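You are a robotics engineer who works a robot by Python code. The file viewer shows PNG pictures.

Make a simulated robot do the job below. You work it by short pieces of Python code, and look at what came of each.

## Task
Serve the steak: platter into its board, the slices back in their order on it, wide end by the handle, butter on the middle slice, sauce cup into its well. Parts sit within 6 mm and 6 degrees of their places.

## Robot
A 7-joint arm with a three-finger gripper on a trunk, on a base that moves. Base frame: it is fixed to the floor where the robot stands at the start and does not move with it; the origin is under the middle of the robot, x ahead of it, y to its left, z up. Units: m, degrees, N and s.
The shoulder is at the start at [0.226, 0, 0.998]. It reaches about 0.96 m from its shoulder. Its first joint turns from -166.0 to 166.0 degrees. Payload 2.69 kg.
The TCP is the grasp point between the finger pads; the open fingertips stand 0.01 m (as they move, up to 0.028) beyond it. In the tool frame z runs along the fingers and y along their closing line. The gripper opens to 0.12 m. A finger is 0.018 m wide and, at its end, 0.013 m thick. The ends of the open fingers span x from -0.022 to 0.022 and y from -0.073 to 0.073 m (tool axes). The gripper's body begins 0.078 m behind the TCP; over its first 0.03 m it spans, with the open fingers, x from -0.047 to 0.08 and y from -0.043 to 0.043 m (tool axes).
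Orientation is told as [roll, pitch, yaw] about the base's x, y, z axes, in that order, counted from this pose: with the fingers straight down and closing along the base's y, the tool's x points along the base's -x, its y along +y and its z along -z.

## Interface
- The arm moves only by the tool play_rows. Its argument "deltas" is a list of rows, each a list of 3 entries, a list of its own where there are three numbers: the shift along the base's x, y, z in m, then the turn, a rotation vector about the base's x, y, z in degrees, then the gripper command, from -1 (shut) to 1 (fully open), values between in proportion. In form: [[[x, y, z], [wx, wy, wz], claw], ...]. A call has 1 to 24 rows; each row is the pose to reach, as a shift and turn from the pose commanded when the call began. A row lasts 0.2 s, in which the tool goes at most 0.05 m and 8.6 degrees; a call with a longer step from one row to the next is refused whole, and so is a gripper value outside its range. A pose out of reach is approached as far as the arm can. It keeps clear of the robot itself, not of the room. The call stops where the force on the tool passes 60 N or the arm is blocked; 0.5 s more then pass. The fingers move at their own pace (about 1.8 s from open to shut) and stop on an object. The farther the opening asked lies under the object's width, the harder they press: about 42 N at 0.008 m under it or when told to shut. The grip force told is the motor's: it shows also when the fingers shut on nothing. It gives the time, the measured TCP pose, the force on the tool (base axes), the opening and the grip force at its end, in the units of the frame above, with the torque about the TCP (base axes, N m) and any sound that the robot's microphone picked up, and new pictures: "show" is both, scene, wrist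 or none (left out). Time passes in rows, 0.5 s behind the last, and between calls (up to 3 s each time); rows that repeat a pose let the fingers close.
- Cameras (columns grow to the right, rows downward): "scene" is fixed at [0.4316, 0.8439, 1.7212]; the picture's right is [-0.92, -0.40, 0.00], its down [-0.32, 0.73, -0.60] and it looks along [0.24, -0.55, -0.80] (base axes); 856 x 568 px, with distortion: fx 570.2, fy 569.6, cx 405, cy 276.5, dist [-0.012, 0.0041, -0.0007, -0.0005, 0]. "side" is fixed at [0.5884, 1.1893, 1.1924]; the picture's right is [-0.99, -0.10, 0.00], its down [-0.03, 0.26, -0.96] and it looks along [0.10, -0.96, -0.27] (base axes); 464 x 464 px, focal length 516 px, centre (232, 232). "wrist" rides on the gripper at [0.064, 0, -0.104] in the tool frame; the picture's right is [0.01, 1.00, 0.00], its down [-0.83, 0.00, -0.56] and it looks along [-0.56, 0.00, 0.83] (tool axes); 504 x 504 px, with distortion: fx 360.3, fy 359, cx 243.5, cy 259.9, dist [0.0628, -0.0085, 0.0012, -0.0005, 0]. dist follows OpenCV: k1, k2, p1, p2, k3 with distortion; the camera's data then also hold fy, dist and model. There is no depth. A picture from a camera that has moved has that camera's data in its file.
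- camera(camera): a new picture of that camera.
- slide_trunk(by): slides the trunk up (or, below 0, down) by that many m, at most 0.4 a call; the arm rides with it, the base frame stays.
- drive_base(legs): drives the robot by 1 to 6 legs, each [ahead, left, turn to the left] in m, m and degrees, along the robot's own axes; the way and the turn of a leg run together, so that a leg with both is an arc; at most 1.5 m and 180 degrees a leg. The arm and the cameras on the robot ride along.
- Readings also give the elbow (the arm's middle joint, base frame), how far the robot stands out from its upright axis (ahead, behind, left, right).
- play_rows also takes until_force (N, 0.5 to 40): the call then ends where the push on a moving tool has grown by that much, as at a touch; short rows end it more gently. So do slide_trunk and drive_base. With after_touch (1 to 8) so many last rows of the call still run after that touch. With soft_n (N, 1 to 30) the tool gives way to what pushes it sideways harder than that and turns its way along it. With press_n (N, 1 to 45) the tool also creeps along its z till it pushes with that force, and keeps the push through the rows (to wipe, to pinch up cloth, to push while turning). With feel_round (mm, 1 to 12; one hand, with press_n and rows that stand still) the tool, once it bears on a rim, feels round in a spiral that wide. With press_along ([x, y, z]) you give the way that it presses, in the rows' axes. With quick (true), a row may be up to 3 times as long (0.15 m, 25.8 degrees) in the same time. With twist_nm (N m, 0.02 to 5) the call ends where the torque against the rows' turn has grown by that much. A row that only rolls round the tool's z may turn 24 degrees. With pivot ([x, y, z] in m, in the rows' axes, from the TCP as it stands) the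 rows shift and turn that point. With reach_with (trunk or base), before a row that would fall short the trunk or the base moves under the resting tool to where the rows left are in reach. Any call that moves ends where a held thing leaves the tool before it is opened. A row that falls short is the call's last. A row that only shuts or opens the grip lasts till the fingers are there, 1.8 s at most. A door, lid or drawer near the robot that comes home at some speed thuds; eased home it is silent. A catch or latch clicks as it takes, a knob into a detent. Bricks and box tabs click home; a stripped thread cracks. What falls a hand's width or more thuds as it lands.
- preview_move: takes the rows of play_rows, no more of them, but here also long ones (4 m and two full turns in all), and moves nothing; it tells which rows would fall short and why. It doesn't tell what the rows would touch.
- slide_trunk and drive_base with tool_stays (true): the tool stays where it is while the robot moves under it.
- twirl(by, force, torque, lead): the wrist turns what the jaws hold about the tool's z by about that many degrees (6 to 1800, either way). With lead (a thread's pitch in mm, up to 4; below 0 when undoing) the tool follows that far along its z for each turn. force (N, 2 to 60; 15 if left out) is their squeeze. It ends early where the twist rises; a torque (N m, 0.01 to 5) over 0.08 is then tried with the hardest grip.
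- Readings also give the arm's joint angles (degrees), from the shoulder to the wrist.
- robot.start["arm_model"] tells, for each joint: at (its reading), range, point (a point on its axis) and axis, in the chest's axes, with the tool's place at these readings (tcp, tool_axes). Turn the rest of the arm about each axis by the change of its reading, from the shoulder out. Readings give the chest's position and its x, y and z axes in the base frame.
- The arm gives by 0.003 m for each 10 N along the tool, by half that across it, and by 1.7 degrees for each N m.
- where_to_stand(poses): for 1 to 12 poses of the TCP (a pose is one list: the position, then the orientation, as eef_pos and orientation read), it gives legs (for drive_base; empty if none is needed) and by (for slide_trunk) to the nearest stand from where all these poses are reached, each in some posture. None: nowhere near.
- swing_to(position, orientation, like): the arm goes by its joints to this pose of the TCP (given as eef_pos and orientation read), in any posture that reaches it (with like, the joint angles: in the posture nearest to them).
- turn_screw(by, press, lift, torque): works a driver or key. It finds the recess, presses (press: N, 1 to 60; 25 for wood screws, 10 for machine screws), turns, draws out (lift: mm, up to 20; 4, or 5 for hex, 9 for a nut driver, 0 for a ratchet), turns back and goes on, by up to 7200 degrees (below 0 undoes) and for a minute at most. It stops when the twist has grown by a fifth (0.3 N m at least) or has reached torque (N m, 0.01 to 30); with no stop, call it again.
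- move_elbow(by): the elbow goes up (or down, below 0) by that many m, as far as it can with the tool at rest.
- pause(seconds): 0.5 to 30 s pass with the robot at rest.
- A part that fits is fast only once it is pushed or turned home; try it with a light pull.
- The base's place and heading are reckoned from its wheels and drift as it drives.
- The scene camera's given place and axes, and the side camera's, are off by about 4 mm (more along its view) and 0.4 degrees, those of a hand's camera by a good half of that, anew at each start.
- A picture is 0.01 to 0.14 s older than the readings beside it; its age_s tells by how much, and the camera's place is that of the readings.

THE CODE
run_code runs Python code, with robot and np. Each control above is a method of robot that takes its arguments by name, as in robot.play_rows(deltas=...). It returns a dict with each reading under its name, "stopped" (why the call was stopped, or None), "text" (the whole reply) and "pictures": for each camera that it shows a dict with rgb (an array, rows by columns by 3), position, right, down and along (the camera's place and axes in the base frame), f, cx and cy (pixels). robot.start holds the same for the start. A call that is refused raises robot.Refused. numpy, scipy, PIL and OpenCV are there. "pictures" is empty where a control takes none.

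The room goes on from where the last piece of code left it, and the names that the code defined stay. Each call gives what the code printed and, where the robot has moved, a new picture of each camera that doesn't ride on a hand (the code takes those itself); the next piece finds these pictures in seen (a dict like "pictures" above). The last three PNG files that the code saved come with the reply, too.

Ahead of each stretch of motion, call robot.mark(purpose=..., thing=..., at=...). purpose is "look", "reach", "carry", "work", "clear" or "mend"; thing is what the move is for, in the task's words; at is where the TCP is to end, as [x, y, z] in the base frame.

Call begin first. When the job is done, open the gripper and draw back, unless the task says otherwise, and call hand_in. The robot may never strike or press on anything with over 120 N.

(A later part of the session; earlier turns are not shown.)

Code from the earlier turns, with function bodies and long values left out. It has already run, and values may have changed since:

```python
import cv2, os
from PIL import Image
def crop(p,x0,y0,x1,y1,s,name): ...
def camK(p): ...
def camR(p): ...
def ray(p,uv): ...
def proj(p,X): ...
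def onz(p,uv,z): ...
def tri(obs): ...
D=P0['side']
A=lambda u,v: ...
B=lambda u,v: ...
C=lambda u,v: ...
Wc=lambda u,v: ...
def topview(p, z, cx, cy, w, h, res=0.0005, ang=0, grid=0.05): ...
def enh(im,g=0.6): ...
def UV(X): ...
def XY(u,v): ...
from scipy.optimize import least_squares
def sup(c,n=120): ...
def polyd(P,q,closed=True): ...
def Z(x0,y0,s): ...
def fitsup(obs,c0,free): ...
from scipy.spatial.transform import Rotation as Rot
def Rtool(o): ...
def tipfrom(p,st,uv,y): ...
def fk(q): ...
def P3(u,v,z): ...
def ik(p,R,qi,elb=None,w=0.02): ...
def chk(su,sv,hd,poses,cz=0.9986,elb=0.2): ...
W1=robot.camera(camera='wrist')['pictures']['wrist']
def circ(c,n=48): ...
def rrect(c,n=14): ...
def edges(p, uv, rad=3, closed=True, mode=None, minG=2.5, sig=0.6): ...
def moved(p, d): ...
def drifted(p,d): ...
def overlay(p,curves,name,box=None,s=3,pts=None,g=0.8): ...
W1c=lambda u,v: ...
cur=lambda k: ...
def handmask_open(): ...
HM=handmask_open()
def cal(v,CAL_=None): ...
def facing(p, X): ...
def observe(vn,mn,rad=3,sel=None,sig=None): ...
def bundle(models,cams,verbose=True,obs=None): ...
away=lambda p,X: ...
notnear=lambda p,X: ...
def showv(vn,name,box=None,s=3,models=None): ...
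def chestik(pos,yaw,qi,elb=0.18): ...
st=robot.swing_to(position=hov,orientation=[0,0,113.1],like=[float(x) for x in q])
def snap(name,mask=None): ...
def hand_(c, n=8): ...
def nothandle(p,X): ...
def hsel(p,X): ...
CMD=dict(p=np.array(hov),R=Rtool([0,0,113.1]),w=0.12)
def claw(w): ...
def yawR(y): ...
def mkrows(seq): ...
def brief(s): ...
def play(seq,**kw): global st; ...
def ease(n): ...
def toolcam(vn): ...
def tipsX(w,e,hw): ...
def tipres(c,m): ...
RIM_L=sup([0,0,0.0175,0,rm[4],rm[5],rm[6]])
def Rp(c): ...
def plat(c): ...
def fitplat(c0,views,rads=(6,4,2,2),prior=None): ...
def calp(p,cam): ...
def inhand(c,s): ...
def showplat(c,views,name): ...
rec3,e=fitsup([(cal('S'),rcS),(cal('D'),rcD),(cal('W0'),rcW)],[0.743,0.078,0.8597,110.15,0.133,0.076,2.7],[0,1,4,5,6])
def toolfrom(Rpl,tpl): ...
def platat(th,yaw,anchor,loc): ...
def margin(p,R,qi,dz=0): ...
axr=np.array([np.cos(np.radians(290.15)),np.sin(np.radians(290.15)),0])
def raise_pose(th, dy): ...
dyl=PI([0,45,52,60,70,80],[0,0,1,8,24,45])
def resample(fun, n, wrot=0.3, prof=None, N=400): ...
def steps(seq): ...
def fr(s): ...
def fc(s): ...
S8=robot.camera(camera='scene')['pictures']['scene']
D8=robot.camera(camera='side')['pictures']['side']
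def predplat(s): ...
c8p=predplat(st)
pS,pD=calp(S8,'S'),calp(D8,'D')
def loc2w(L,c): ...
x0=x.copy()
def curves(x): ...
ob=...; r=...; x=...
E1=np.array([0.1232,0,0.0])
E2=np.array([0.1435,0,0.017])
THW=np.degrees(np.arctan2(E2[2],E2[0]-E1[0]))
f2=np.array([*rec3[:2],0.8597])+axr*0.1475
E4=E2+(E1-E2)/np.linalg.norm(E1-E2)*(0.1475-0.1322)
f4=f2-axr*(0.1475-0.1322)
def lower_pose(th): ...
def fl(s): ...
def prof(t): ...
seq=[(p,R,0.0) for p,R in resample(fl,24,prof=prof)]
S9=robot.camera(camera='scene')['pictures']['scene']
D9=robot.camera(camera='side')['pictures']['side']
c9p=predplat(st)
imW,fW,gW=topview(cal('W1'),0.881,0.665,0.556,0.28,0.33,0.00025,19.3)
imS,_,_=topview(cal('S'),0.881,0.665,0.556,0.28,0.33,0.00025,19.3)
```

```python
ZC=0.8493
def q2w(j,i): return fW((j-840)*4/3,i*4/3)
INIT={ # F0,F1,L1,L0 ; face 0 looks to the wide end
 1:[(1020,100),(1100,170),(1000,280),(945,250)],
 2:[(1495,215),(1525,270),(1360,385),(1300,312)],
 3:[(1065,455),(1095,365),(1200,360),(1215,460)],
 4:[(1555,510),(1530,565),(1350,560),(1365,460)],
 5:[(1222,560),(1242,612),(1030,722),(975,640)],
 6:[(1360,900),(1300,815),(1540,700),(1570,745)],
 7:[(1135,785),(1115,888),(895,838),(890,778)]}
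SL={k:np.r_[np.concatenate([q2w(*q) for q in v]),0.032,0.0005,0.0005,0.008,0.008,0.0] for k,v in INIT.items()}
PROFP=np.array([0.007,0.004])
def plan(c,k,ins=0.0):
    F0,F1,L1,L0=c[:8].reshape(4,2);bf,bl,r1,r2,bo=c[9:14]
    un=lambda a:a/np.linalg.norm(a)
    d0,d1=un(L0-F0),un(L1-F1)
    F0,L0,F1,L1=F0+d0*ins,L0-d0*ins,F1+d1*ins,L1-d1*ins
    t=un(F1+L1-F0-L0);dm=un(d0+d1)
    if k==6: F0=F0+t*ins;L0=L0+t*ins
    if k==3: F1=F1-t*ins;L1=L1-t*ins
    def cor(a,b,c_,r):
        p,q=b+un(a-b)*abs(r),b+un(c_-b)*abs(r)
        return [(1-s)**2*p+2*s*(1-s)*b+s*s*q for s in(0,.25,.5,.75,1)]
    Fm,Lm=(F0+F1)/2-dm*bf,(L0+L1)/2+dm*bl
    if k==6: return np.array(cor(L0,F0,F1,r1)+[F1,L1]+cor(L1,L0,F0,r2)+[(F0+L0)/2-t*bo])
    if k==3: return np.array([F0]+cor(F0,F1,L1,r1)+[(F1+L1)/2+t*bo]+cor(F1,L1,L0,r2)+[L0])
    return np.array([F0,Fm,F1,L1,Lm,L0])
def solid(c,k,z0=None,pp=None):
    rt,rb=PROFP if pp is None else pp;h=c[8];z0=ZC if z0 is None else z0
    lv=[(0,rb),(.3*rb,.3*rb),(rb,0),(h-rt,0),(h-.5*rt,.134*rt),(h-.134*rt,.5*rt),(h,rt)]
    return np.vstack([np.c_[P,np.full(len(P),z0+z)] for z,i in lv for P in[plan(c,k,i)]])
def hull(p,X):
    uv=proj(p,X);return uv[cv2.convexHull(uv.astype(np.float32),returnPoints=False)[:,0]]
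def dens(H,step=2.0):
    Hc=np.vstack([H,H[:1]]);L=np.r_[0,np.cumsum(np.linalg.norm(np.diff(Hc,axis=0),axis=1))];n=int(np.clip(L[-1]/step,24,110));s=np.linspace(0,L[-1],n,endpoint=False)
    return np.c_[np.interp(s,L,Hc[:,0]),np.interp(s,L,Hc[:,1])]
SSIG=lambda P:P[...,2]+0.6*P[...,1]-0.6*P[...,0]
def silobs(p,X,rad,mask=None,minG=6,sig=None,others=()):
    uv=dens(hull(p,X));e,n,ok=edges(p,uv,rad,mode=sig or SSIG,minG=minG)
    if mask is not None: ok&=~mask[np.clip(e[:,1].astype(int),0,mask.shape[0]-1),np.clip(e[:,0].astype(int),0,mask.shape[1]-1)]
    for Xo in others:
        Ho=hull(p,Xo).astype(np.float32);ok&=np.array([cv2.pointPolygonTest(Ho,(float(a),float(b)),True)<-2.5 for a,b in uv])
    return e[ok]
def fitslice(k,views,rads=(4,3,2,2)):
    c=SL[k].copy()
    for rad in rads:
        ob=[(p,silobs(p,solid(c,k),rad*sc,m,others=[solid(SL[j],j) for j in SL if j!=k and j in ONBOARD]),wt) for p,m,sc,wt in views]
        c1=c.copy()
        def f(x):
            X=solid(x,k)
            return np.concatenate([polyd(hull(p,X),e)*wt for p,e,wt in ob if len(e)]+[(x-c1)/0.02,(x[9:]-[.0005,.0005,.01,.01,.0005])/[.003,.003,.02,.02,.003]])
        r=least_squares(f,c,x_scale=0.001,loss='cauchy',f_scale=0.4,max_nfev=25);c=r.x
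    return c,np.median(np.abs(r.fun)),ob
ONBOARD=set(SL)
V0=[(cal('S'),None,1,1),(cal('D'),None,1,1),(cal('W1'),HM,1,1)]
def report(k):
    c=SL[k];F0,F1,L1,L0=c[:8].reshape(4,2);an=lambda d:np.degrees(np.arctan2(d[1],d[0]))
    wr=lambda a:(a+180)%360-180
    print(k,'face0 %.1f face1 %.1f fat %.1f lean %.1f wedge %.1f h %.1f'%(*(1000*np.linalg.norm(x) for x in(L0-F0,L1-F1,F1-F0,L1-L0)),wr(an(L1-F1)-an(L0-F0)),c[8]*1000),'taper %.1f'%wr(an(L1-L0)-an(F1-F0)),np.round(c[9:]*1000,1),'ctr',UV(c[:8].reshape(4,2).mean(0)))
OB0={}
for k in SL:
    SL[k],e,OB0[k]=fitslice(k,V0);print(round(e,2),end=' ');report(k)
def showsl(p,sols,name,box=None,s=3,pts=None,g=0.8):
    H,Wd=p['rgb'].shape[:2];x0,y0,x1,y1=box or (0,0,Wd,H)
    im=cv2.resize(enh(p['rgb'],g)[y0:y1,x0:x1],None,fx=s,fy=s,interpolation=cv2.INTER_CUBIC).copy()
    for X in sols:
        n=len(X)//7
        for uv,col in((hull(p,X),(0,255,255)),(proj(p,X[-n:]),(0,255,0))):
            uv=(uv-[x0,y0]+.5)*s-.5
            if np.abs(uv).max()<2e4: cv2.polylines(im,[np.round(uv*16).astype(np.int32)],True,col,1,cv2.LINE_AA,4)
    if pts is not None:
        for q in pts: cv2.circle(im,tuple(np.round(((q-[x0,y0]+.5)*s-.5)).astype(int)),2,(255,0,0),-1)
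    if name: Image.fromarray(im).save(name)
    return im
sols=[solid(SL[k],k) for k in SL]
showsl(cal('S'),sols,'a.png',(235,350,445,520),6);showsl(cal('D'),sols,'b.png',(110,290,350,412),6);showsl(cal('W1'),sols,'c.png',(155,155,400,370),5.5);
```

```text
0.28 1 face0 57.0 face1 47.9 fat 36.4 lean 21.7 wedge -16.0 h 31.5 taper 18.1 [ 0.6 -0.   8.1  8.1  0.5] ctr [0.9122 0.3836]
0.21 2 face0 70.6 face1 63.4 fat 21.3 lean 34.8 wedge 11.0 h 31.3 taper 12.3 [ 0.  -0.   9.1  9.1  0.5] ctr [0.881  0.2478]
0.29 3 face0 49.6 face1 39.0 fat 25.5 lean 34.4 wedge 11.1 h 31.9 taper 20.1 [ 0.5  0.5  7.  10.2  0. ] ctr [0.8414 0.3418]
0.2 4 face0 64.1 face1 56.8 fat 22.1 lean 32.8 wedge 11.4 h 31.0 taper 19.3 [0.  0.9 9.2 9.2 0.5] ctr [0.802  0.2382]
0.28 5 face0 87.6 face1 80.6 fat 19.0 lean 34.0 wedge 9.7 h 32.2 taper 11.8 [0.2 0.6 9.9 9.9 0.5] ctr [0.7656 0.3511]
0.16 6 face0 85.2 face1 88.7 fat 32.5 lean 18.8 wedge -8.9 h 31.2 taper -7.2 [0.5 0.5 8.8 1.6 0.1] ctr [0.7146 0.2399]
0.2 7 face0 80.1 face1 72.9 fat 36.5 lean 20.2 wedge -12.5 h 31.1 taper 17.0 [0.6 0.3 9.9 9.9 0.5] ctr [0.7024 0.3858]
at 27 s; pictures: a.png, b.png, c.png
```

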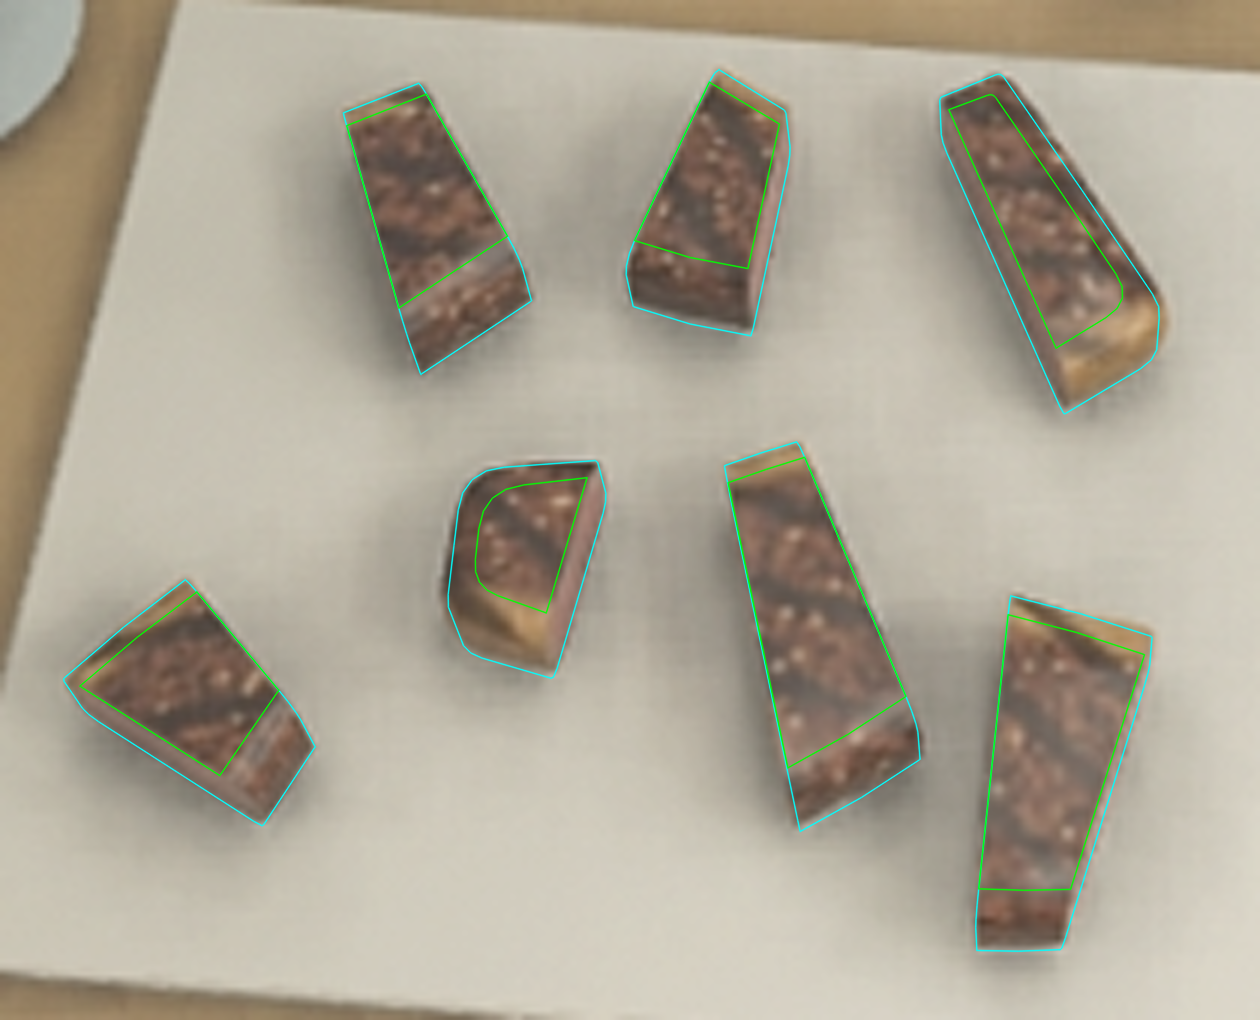

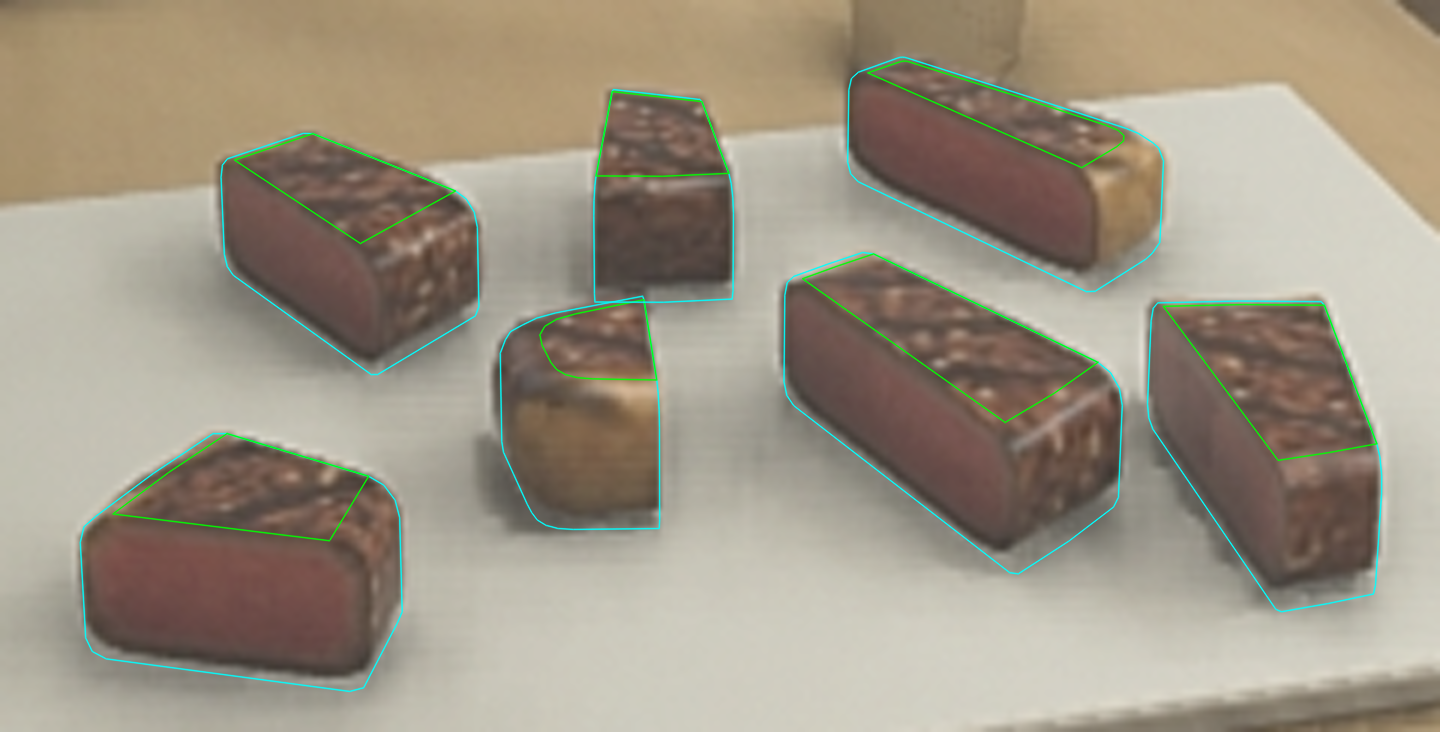

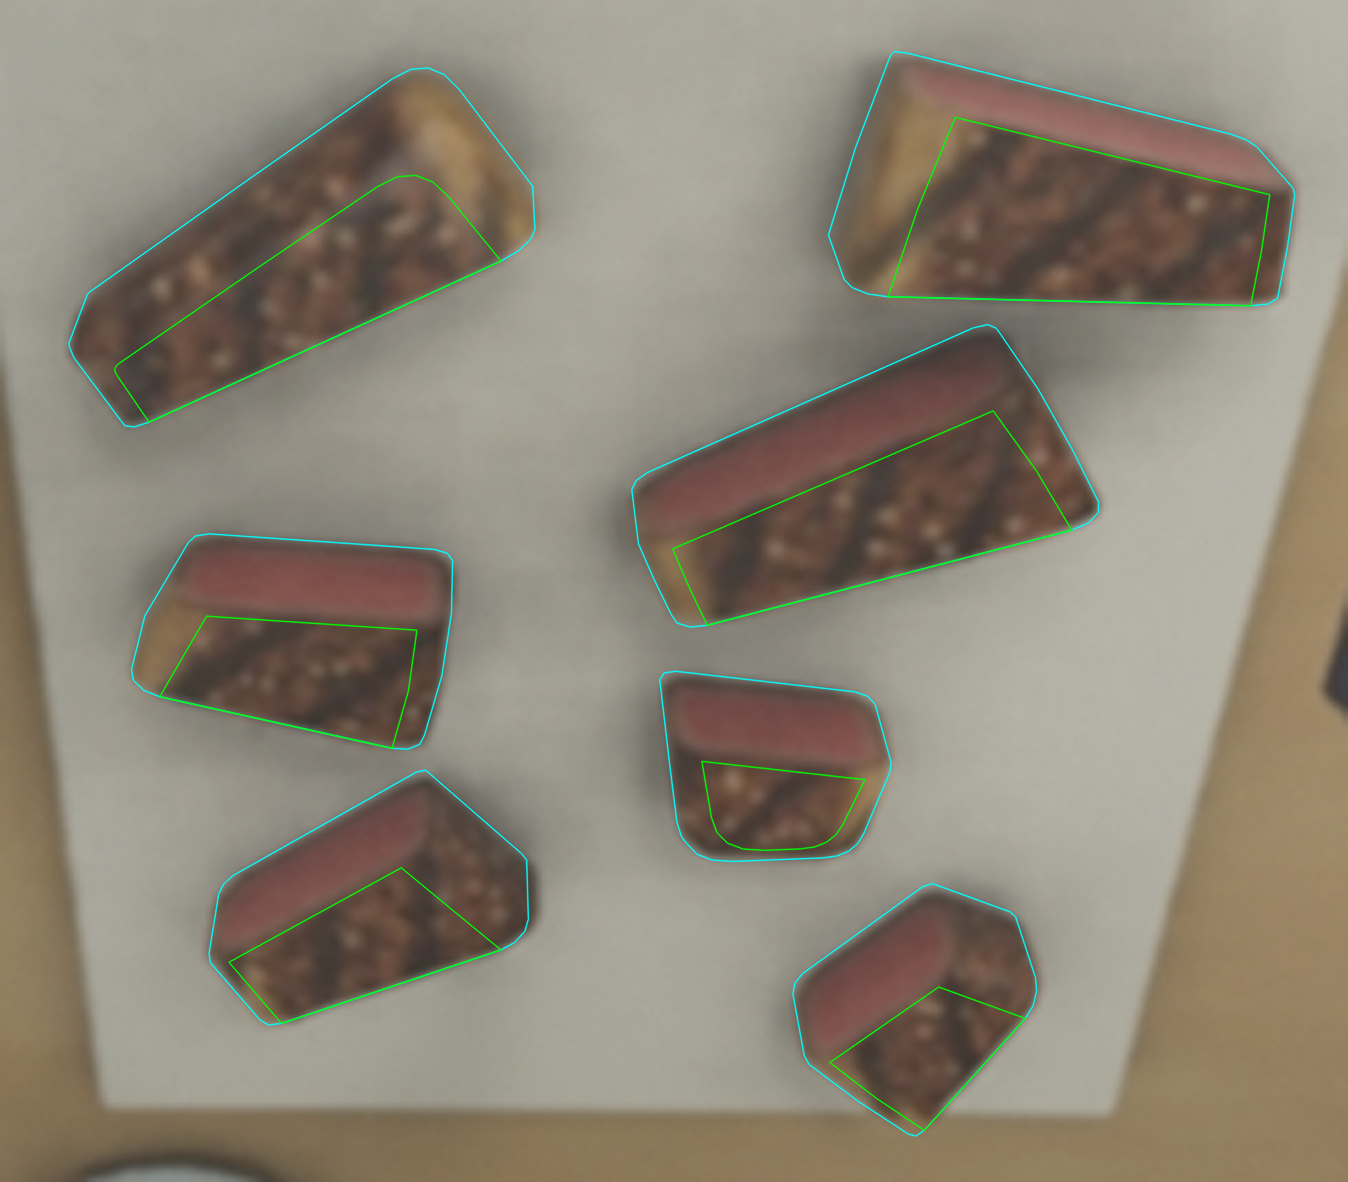

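```python
ORDER=[6,5,7,2,4,1,3]
def faces(c): F0,F1,L1,L0=c[:8].reshape(4,2);return np.linalg.norm(L0-F0),np.linalg.norm(L1-F1)
def jointfit(viewsets,rad=3,ks=None):
    global ZC,PROFP
    ks=ks or ORDER
    ob={k:[(p,silobs(p,solid(SL[k],k),rad*sc,m,others=[solid(SL[j],j) for j in SL if j!=k and j in ONBOARD]),wt) for p,m,sc,wt in viewsets] for k in ks}
    x0=np.r_[np.concatenate([SL[k] for k in ks]),ZC,PROFP];n=14
    def blk(k,x,g):
        X=solid(x,k,g[0],g[1:])
        return np.concatenate([polyd(hull(p,X),e)*wt for p,e,wt in ob[k] if len(e)]+[(x[9:]-[.0005,.0005,.01,.01,.0005])/[.003,.003,.02,.02,.003]])
    def f(x):
        r=[blk(k,x[i*n:(i+1)*n],x[-3:]) for i,k in enumerate(ks)]
        fa=[faces(x[i*n:(i+1)*n]) for i in range(len(ks))]
        return np.concatenate(r+[[(fa[i][1]-fa[i+1][0])/0.001 for i in range(len(ks)-1)],(x-x0)/0.02])
    sizes=[len(blk(k,SL[k],x0[-3:])) for k in ks];M=np.zeros((len(f(x0)),len(x0)),bool);o=0
    for i,s in enumerate(sizes): M[o:o+s,i*n:(i+1)*n]=1;M[o:o+s,-3:]=1;o+=s
    for i in range(len(ks)-1): M[o+i,i*n:i*n+8]=1;M[o+i,(i+1)*n:(i+1)*n+8]=1
    M[-len(x0):]=np.eye(len(x0))
    r=least_squares(f,x0,x_scale=0.001,loss='cauchy',f_scale=0.4,max_nfev=25,jac_sparsity=M,diff_step=None)
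    for i,k in enumerate(ks): SL[k]=r.x[i*n:(i+1)*n]
    ZC=r.x[-3];PROFP=r.x[-2:];print('med',np.median(np.abs(r.fun)),'ZC',ZC,PROFP)
ZC=0.8515;PROFP=np.array([0.007,0.006])
for k in SL: SL[k][8]-=0.002
for rad in(3,2,2): jointfit(V0,rad)
for k in ORDER: report(k)
def rot2(a): a=np.radians(a);return np.array([[np.cos(a),-np.sin(a)],[np.sin(a),np.cos(a)]])
def ang(d): return np.degrees(np.arctan2(d[1],d[0]))
def wrap(a): return (a+180)%360-180
def xf(c,a,t):
    c=c.copy();c[:8]=(c[:8].reshape(4,2)@rot2(a).T+t).ravel();return c
def assemble(gap=0.0):
    T={};prev=None
    for k in ORDER:
        F0,F1,L1,L0=SL[k][:8].reshape(4,2)
        if prev is None: a=-90-ang(L1-F1);t=-rot2(a)@(F1+L1)/2
        else:
            _,pF,pL,_=prev[:8].reshape(4,2);a=ang(pL-pF)-ang(L0-F0);d=(pL-pF)/np.linalg.norm(pL-pF)
            t=(pF+pL)/2+gap*np.array([-d[1],d[0]])-rot2(a)@(F0+L0)/2
        T[k]=(a,t);prev=xf(SL[k],a,t)
    return T
def mosaic(T,p,name,res=0.0002):
    Wd,H=1200,700;out=np.full((H,Wd,3),230,np.uint8)
    allp=np.vstack([plan(xf(SL[k],*T[k]),k) for k in T]);c=(allp.min(0)+allp.max(0))/2
    jj,ii=np.meshgrid(np.arange(Wd),np.arange(H));Q=np.stack([c[0]+(jj-Wd/2)*res,c[1]-(ii-H/2)*res],-1)
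    for k,(a,t) in T.items():
        Xw=(Q-t)@rot2(a);uv=proj(p,np.c_[Xw.reshape(-1,2),np.full(H*Wd,ZC+SL[k][8]-0.001)]).reshape(H,Wd,2).astype(np.float32)
        im=cv2.remap(enh(p['rgb'],0.7),uv[...,0],uv[...,1],cv2.INTER_CUBIC);m=np.zeros((H,Wd),np.uint8)
        P=plan(xf(SL[k],a,t),k);cv2.fillPoly(m,[np.round(np.c_[(P[:,0]-c[0])/res+Wd/2,H/2-(P[:,1]-c[1])/res]).astype(np.int32)],1);out[m>0]=im[m>0]
    if name: Image.fromarray(out).save(name)
    return out
T0=assemble()
Image.fromarray(np.vstack([mosaic(T0,cal('S'),None),mosaic(T0,cal('W1'),None)])).save('a.png')
for k in ORDER: print(k,np.round(xf(SL[k],*T0[k])[:8]*1000,1))
sols=[solid(SL[k],k) for k in SL];showsl(cal('D'),sols,'b.png',(110,290,350,412),6);
```

```text
med 0.15659581601691938 ZC 0.8512106047283594 [0.0079 0.0077]
med 0.16113534280364014 ZC 0.8512023260156125 [0.0083 0.0085]
med 0.16344490494659586 ZC 0.8511510905058393 [0.0085 0.0087]
6 face0 87.1 face1 90.0 fat 34.3 lean 20.4 wedge -9.0 h 29.2 taper -5.8 [ 0.5  0.5 10.8  3.3  0.4] ctr [0.7138 0.2398]
5 face0 88.4 face1 80.8 fat 20.2 lean 35.5 wedge 9.8 h 29.7 taper 12.4 [0.2 1.1 9.9 9.9 0.5] ctr [0.7655 0.3508]
7 face0 80.7 face1 75.1 fat 37.1 lean 20.8 wedge -12.4 h 29.0 taper 14.2 [0.5 0.7 9.9 9.9 0.5] ctr [0.7021 0.3855]
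2 face0 74.3 face1 65.0 fat 22.5 lean 35.3 wedge 9.8 h 29.3 taper 16.3 [-0.   1.1  9.1  9.1  0.5] ctr [0.8805 0.2483]
4 face0 65.3 face1 57.9 fat 23.1 lean 33.4 wedge 10.5 h 29.1 taper 18.0 [0.1 0.8 9.3 9.3 0.5] ctr [0.8016 0.2383]
1 face0 58.9 face1 49.0 fat 37.3 lean 21.2 wedge -17.2 h 29.8 taper 20.6 [1.1 1.1 8.2 8.2 0.5] ctr [0.9117 0.3838]
3 face0 50.5 face1 39.8 fat 26.6 lean 36.6 wedge 12.1 h 30.1 taper 18.8 [ 0.5  0.5  7.8 10.2  0.2] ctr [0.8416 0.342 ]
6 [-34.   40.3   0.   45.    0.  -45.  -20.3 -45.8]
5 [ -0.   44.2  20.2  45.8  33.9 -33.8   0.  -44.2]
7 [ 20.2  45.8  57.3  47.   53.9 -28.   33.9 -33.8]
2 [ 57.3  46.7  79.7  46.4  88.  -18.1  53.9 -27.6]
4 [ 79.7  46.5 102.8  44.7 120.5 -10.4  88.  -18.2]
1 [102.6  45.2 139.9  45.9 140.3  -3.  120.6 -10.9]
3 [139.8  46.7 166.4  46.2 175.2   7.4 140.3  -3.8]
at 27 s; pictures: a.png, b.png
```

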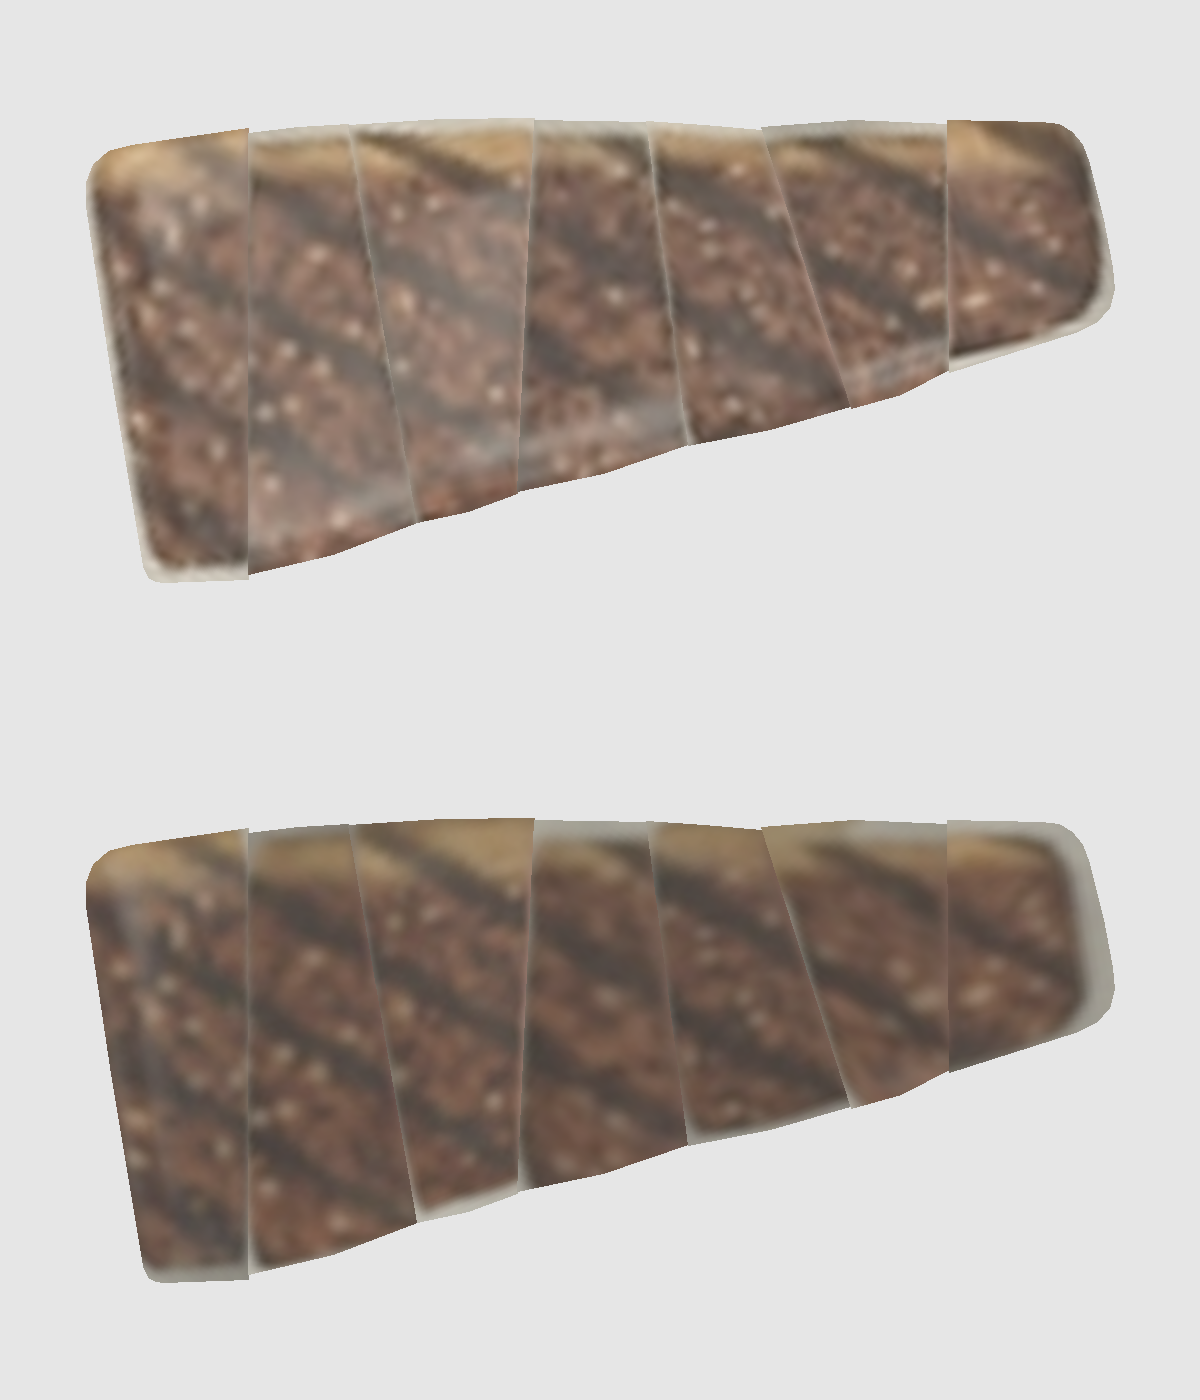

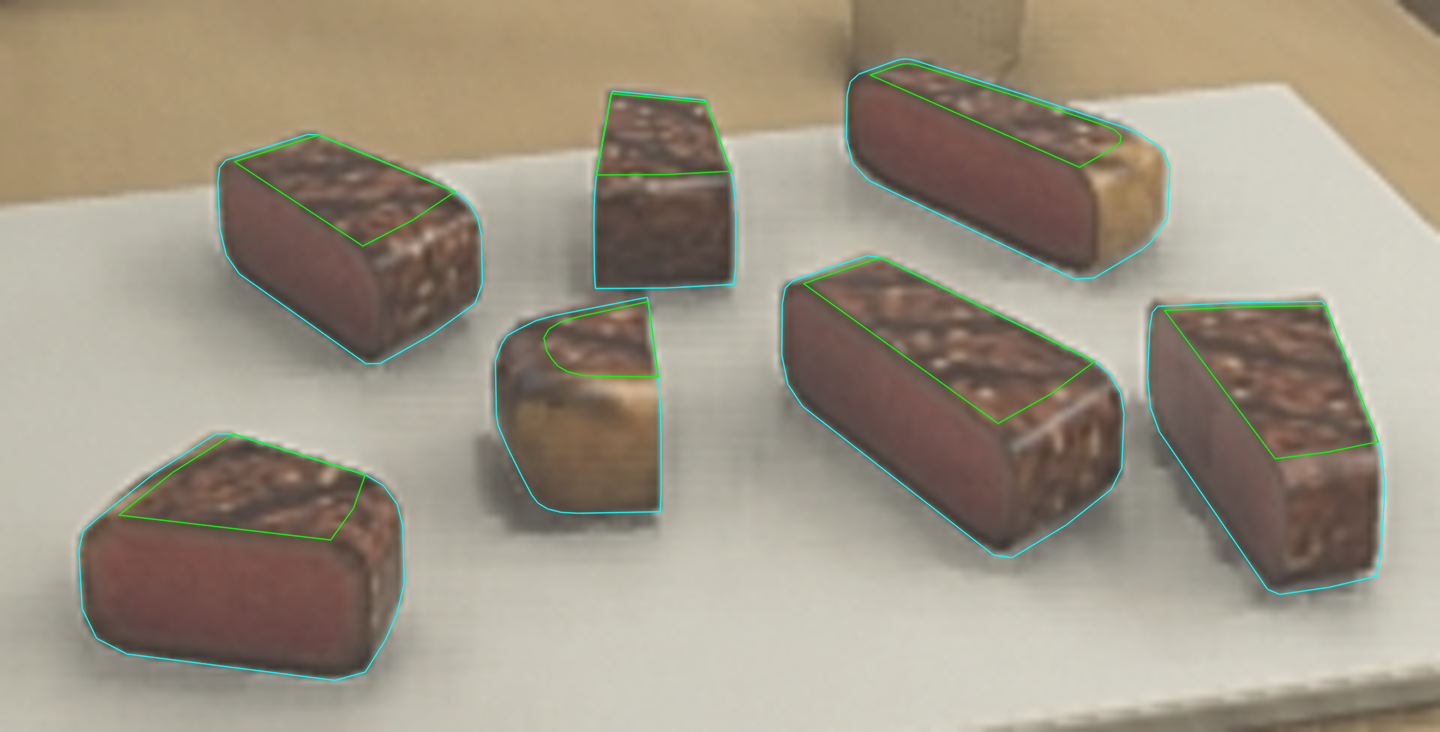

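```python
def steakframe(gap=0.0006):
    T=assemble(gap)
    mids=np.array([q for k in ORDER for c in[xf(SL[k],*T[k])[:8].reshape(4,2)] for q in((c[0]+c[3])/2,(c[1]+c[2])/2)])
    a=ang(np.linalg.svd(mids-mids.mean(0))[2][0]);a=wrap(a*2)/2
    P=np.vstack([plan(xf(SL[k],*T[k]),k) for k in ORDER])@rot2(-a).T;m=mids@rot2(-a).T
    o=np.array([(P[:,0].min()+P[:,0].max())/2,m[:,1].mean()])
    print('axis',a,'length',np.ptp(P[:,0]),'mid dev',np.round((m[:,1]-o[1])*1000,1))
    return {k:(T[k][0]-a,rot2(-a)@T[k][1]-o) for k in ORDER}
TS=steakframe();LOC={k:xf(SL[k],*TS[k]) for k in ORDER}
def densepoly(P,step=0.0003):
    Pc=np.vstack([P,P[:1]]);L=np.r_[0,np.cumsum(np.linalg.norm(np.diff(Pc,axis=0),axis=1))];s=np.unique(np.r_[np.arange(0,L[-1],step),L[:-1]])
    return np.c_[np.interp(s,L,Pc[:,0]),np.interp(s,L,Pc[:,1])]
def grasp2d(P,d,x):
    # grip frame: X = -tool x (toward the tip), Y = tool y; d turn, x offset along X
    Q=densepoly(P)@rot2(-d).T-[x,0]
    two=Q[(np.abs(Q[:,0])>0.004)&(np.abs(Q[:,0])<0.022)];one=Q[np.abs(Q[:,0])<0.009]
    a=two[two[:,1].argmax()];b=one[one[:,1].argmin()];y=(a[1]+b[1])/2
    return rot2(d)@[x,y],a[1]-b[1],a-[0,y],b-[0,y],Q[:,1].max()-y,y-Q[:,1].min()
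def fingers(c,d,w):
    R=[np.array([(x0,y0),(x1,y0),(x1,y1),(x0,y1)]) for x0,x1,y0,y1 in((-.022,-.004,w/2,w/2+.013),(.004,.022,w/2,w/2+.013),(-.009,.009,-w/2-.013,-w/2))]
    return [r@rot2(d).T+c for r in R]
def pdist(Fs,P):
    Q=np.vstack([densepoly(F,0.001) for F in Fs]);return -max(cv2.pointPolygonTest((P*1000).astype(np.float32),(float(a*1000),float(b*1000)),True) for a,b in Q)
GR={}
def plangrasp(k,d,fromF0):
    P=plan(LOC[k],k);F0=LOC[k][:2];x=(rot2(-d)@F0)[0]+fromF0
    c,w,a,b,_,_=grasp2d(P,d,x);i=ORDER.index(k)
    cl=pdist(fingers(c,d,w),plan(LOC[ORDER[i+1]],ORDER[i+1])) if i<6 else 99
    com=rot2(-d)@(densepoly(P).mean(0)-c);line=ang(a-b)-90
    Fq=LOC[k][:8].reshape(4,2)
    print(k,'d',d,'w %.1f'%(w*1000),'two at %.1f one at %.1f'%(a[0]*1000,b[0]*1000),'line %.0f'%line,'fat n %.0f lean n %.0f'%(ang(Fq[1]-Fq[0])-d,ang(Fq[2]-Fq[3])-d),'com %.1f'%(com[0]*1000),'clear %.1f'%cl,'corners x',np.round(((Fq-c)@rot2(-d).T)[:,0]*1000))
    GR[k]=(c,d,w)
for k,d,o in[(3,0,.007),(1,0,.013),(4,0,.006),(2,0,.005),(7,0,.012),(5,0,.005),(6,-1,.013)]: plangrasp(k,d,o)
def drawplan(name):
    im=np.full((800,1400,3),255,np.uint8);px=lambda P:np.round(np.c_[700+P[:,0]/0.00022,400-P[:,1]/0.00022]).astype(np.int32)
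    for a,b in((.126,.069),(.1435,.081)): cv2.polylines(im,[px(sup([0,0,0,0,a,b,2.7])[:,:2])],True,(0,0,0),1)
    for i,k in enumerate(ORDER):
        col=[(200,0,0),(0,150,0),(0,0,220)][i%3];cv2.polylines(im,[px(plan(LOC[k],k))],True,col,2)
        for F in fingers(*GR[k]): cv2.polylines(im,[px(F)],True,col,1)
    Image.fromarray(im).save(name)
drawplan('a.png')
```

```text
axis 8.398161645884173 length 0.20485323323104984 mid dev [ 0.2 -1.  -1.1  0.9  0.9  0.2  0.1  0.6  0.5 -0.5 -0.4 -0.3 -0.4  0.4]
3 d 0 w 49.2 two at -7.0 one at -8.8 line -2 fat n -9 lean n 9 com 3.5 clear 99.0 corners x [ -7.  19.  22. -14.]
1 d 0 w 58.1 two at -13.0 one at -3.4 line 9 fat n -7 lean n 13 com 5.3 clear 4.8 corners x [-13.  24.  17.  -3.]
4 d 0 w 65.3 two at -6.0 one at -7.3 line -1 fat n -13 lean n 5 com 6.9 clear 4.6 corners x [-6. 17. 26. -7.]
2 d 0 w 72.3 two at -5.0 one at -8.8 line -3 fat n -9 lean n 7 com 1.3 clear 3.4 corners x [ -5.  17.  16. -19.]
7 d 0 w 80.6 two at -12.0 one at -8.9 line 2 fat n -6 lean n 8 com 3.3 clear 3.8 corners x [-12.  25.  11. -10.]
5 d 0 w 86.6 two at -5.0 one at -8.9 line -3 fat n -4 lean n 9 com 1.7 clear 1.4 corners x [ -5.  15.  17. -18.]
6 d -1 w 89.2 two at 21.3 one at 9.0 line -8 fat n 1 lean n -5 com 2.4 clear 0.9 corners x [-13.  21.  10. -11.]
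at 27 s; pictures: a.png
```

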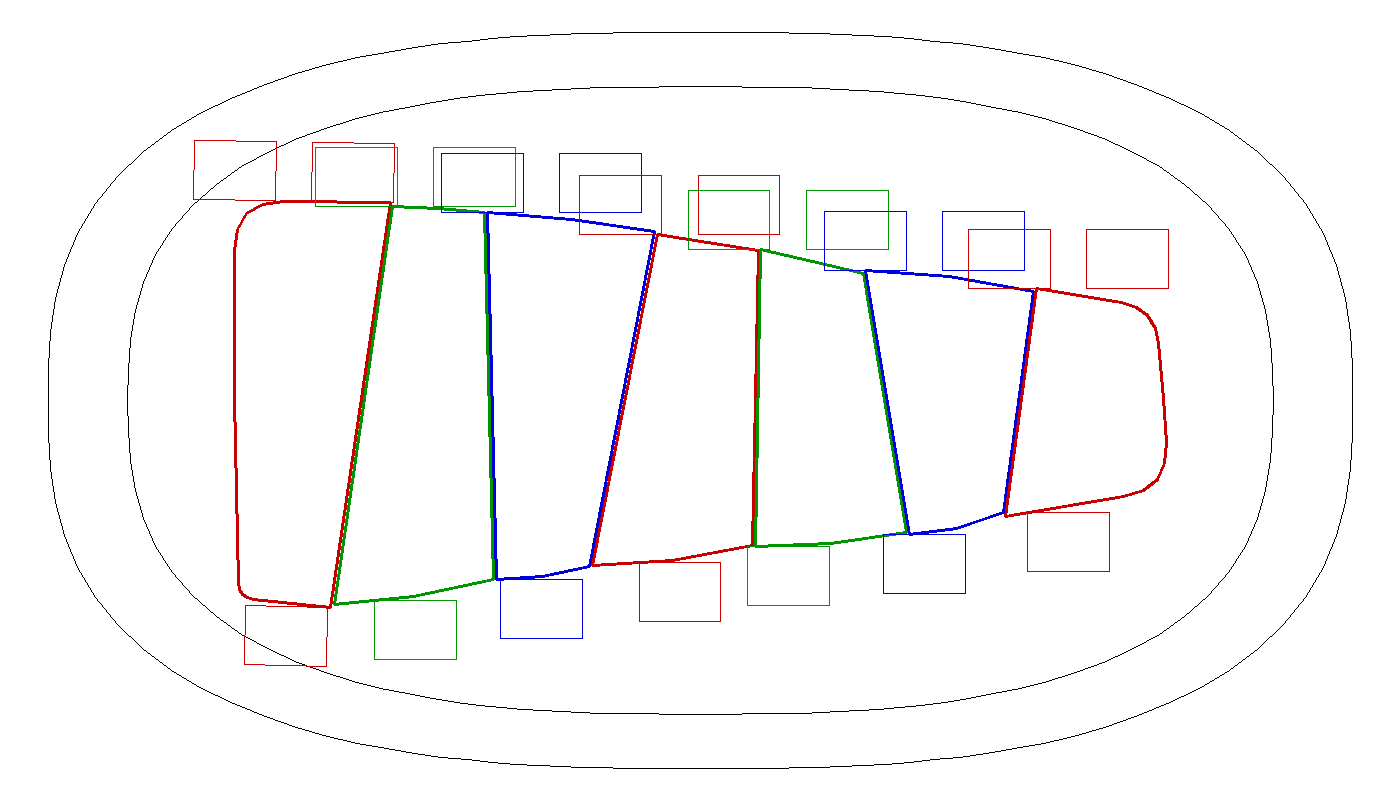

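```python
for k,d,o in[(3,0,.0075),(1,2,.013),(4,0,.0065),(2,1,.0065),(7,0,.012),(5,4,.0065),(6,0,.0115)]: plangrasp(k,d,o)
def tipext(w): return 0.0277-0.055+np.sqrt(0.055**2-(w/2-0.0196)**2)
print([round(tipext(w),4) for w in(.12,.1,.08,.056,.027)])
def pickpose(k):
    # grip centre, yaw and width where the slice lies now
    c,d,w=GR[k];a,t=TS[k]
    return rot2(-a)@(c-t),d-a,w
def sstep(t,a,b):
    s=np.clip((t-a)/(b-a),0,1);return s*s*(3-2*s)
def trap(t,a,b,r=0.3):
    s=np.clip((np.asarray(t,float)-a)/(b-a),0,1);v=1/(1-r)
    return np.where(s<r,v*s*s/(2*r),np.where(s>1-r,1-v*(1-s)**2/(2*r),v*(s-r/2)))
YAW=288.1
def arc(p1,yaw1,w1,zc,nup=3,ndown=3,tilt0=None,w0=None,wspan=(0,0.7),vmax=0.042,rmax=8.2,p0=None,lap=1.5,nmin=3):
    # rise to zc, travel and turn, sink to p1: the three blend into one another
    p0=CMD['p'].copy() if p0 is None else np.array(p0);p1=np.array(p1,float);w0=CMD['w'] if w0 is None else w0
    nh=max(np.linalg.norm((p1-p0)[:2])/vmax,abs(yaw1-YAW)/rmax)/(1-0.25);nh=max(nh,nmin)
    a=max(nup-lap,0);n=int(np.ceil(a+nh+max(ndown-lap,0)));b=n-max(ndown-lap,0)
    T0=Rot.from_matrix(CMD['R']@yawR(YAW).T).as_rotvec();seq=[]
    for i in range(1,n+1):
        h=float(trap(i,a,b,0.25));p=p0+(p1-p0)*h
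        p[2]=p0[2]+(zc-p0[2])*(sstep(i,0,nup) if nup else h)+(p1[2]-zc)*(sstep(i,n-ndown,n) if ndown else h)
        R=Rot.from_rotvec(T0*(1-h)).as_matrix()@yawR(YAW+(yaw1-YAW)*h)
        seq.append((p,R,w0+(w1-w0)*float(np.clip((i/n-wspan[0])/(wspan[1]-wspan[0]),0,1))))
    return seq
c,y,w=pickpose(3);print(c,UV(c),y%360,w)
for k in ORDER:
    c_,y_,w_=pickpose(k);print(k,round(y_%360),'gap to the others',[round(pdist(fingers(c_,y_,w_+0.016),plan(SL[j],j))) for j in ORDER if j!=k and ORDER.index(j)<ORDER.index(k)])
p0=CMD['p'].copy();R0_=CMD['R'].copy();pr=p0+[0,0,-0.003]
play([(pr,R0_,0.0),(pr,R0_,0.05)])
robot.mark(purpose='reach',thing='tip slice',at=[float(c[0]),float(c[1]),0.886])
yaw3=360+wrap(y)
seq=arc([*c,0.945],yaw3,w+0.016,0.975,nup=4,ndown=4);print(len(seq),*steps(seq))
play(seq);YAW=yaw3;snap('W10')
showsl(cal('W10'),[solid(SL[k],k) for k in SL],'a.png',None,2.5);
```

```text
3 d 0 w 49.1 two at -7.5 one at -8.8 line -1 fat n -9 lean n 9 com 3.0 clear 99.0 corners x [ -8.  19.  22. -14.]
1 d 2 w 58.4 two at -13.0 one at -5.4 line 7 fat n -9 lean n 11 com 4.4 clear 5.9 corners x [-13.  24.  15.  -5.]
4 d 0 w 65.3 two at -6.5 one at -7.8 line -1 fat n -13 lean n 5 com 6.4 clear 4.6 corners x [-6. 16. 25. -8.]
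2 d 1 w 72.1 two at -6.5 one at -8.8 line -2 fat n -10 lean n 6 com -0.8 clear 3.8 corners x [ -6.  16.  13. -22.]
7 d 0 w 80.6 two at -12.0 one at -8.9 line 2 fat n -6 lean n 8 com 3.3 clear 3.8 corners x [-12.  25.  11. -10.]
5 d 4 w 85.9 two at -6.5 one at -8.9 line -2 fat n -8 lean n 5 com -3.0 clear 2.8 corners x [ -7.  14.  10. -25.]
6 d 0 w 89.1 two at 4.2 one at 8.9 line 3 fat n -0 lean n -6 com 3.2 clear 1.6 corners x [-11.  23.  10. -11.]
[np.float64(0.01), np.float64(0.0185), np.float64(0.0238), np.float64(0.0271), np.float64(0.0274)]
[0.6769 0.5996] [0.837  0.3422] 18.465159445950647 0.04908819951355284
6 55 gap to the others []
5 230 gap to the others [62]
7 196 gap to the others [36, 29]
2 236 gap to the others [120, 56, 136]
4 185 gap to the others [31, 34, 111, 25]
1 257 gap to the others [202, 101, 151, 83, 139]
3 18 gap to the others [113, 37, 99, 24, 31, 26]
{'stopped': None, 'clock': 27.5, 'eef_pos': [0.681, 0.244, 0.8923], 'orientation': [0.9, -10.2, -71.7], 'force': [-0.6, -0.4, 0.6], 'ft_torque': [-0.01, 0.01, -0.02], 'grip_width': 0.0505, 'grasp_force': 0.1, 'joint angles': [68.7, 110.6, -72.2, 138.4, -67.1, 95.3, -17.1], 'elbow': [0.6434, -0.0801, 1.1358]}
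["joints allow a turn about the tool's z of: [50.0, -160.0]"]
20 [0.013 0.028 0.028 0.015 0.017 0.025 0.031 0.032 0.032 0.032 0.032 0.032 0.032 0.031 0.025 0.017 0.01  0.01  0.01  0.005] [0.  0.  0.3 2.2 4.3 6.5 8.  8.1 8.1 8.1 8.1 8.1 8.1 8.  6.5 4.3 2.2 0.3 0.  0. ]
{'stopped': None, 'clock': 31.9, 'eef_pos': [0.6774, 0.5994, 0.9441], 'orientation': [0.1, 0.1, 18.2], 'force': [0.4, 0.6, -0.6], 'ft_torque': [-0.02, -0.03, 0.0], 'grip_width': 0.0651, 'grasp_force': 0.0, 'joint angles': [8.4, 105.1, -78.0, 90.4, -74.3, 101.5, -94.0], 'elbow': [0.7278, 0.2511, 1.1019]}
["joints allow a turn about the tool's z of: [270.0, -80.0]"]
at 32 s; pictures: scene, side, a.png
```

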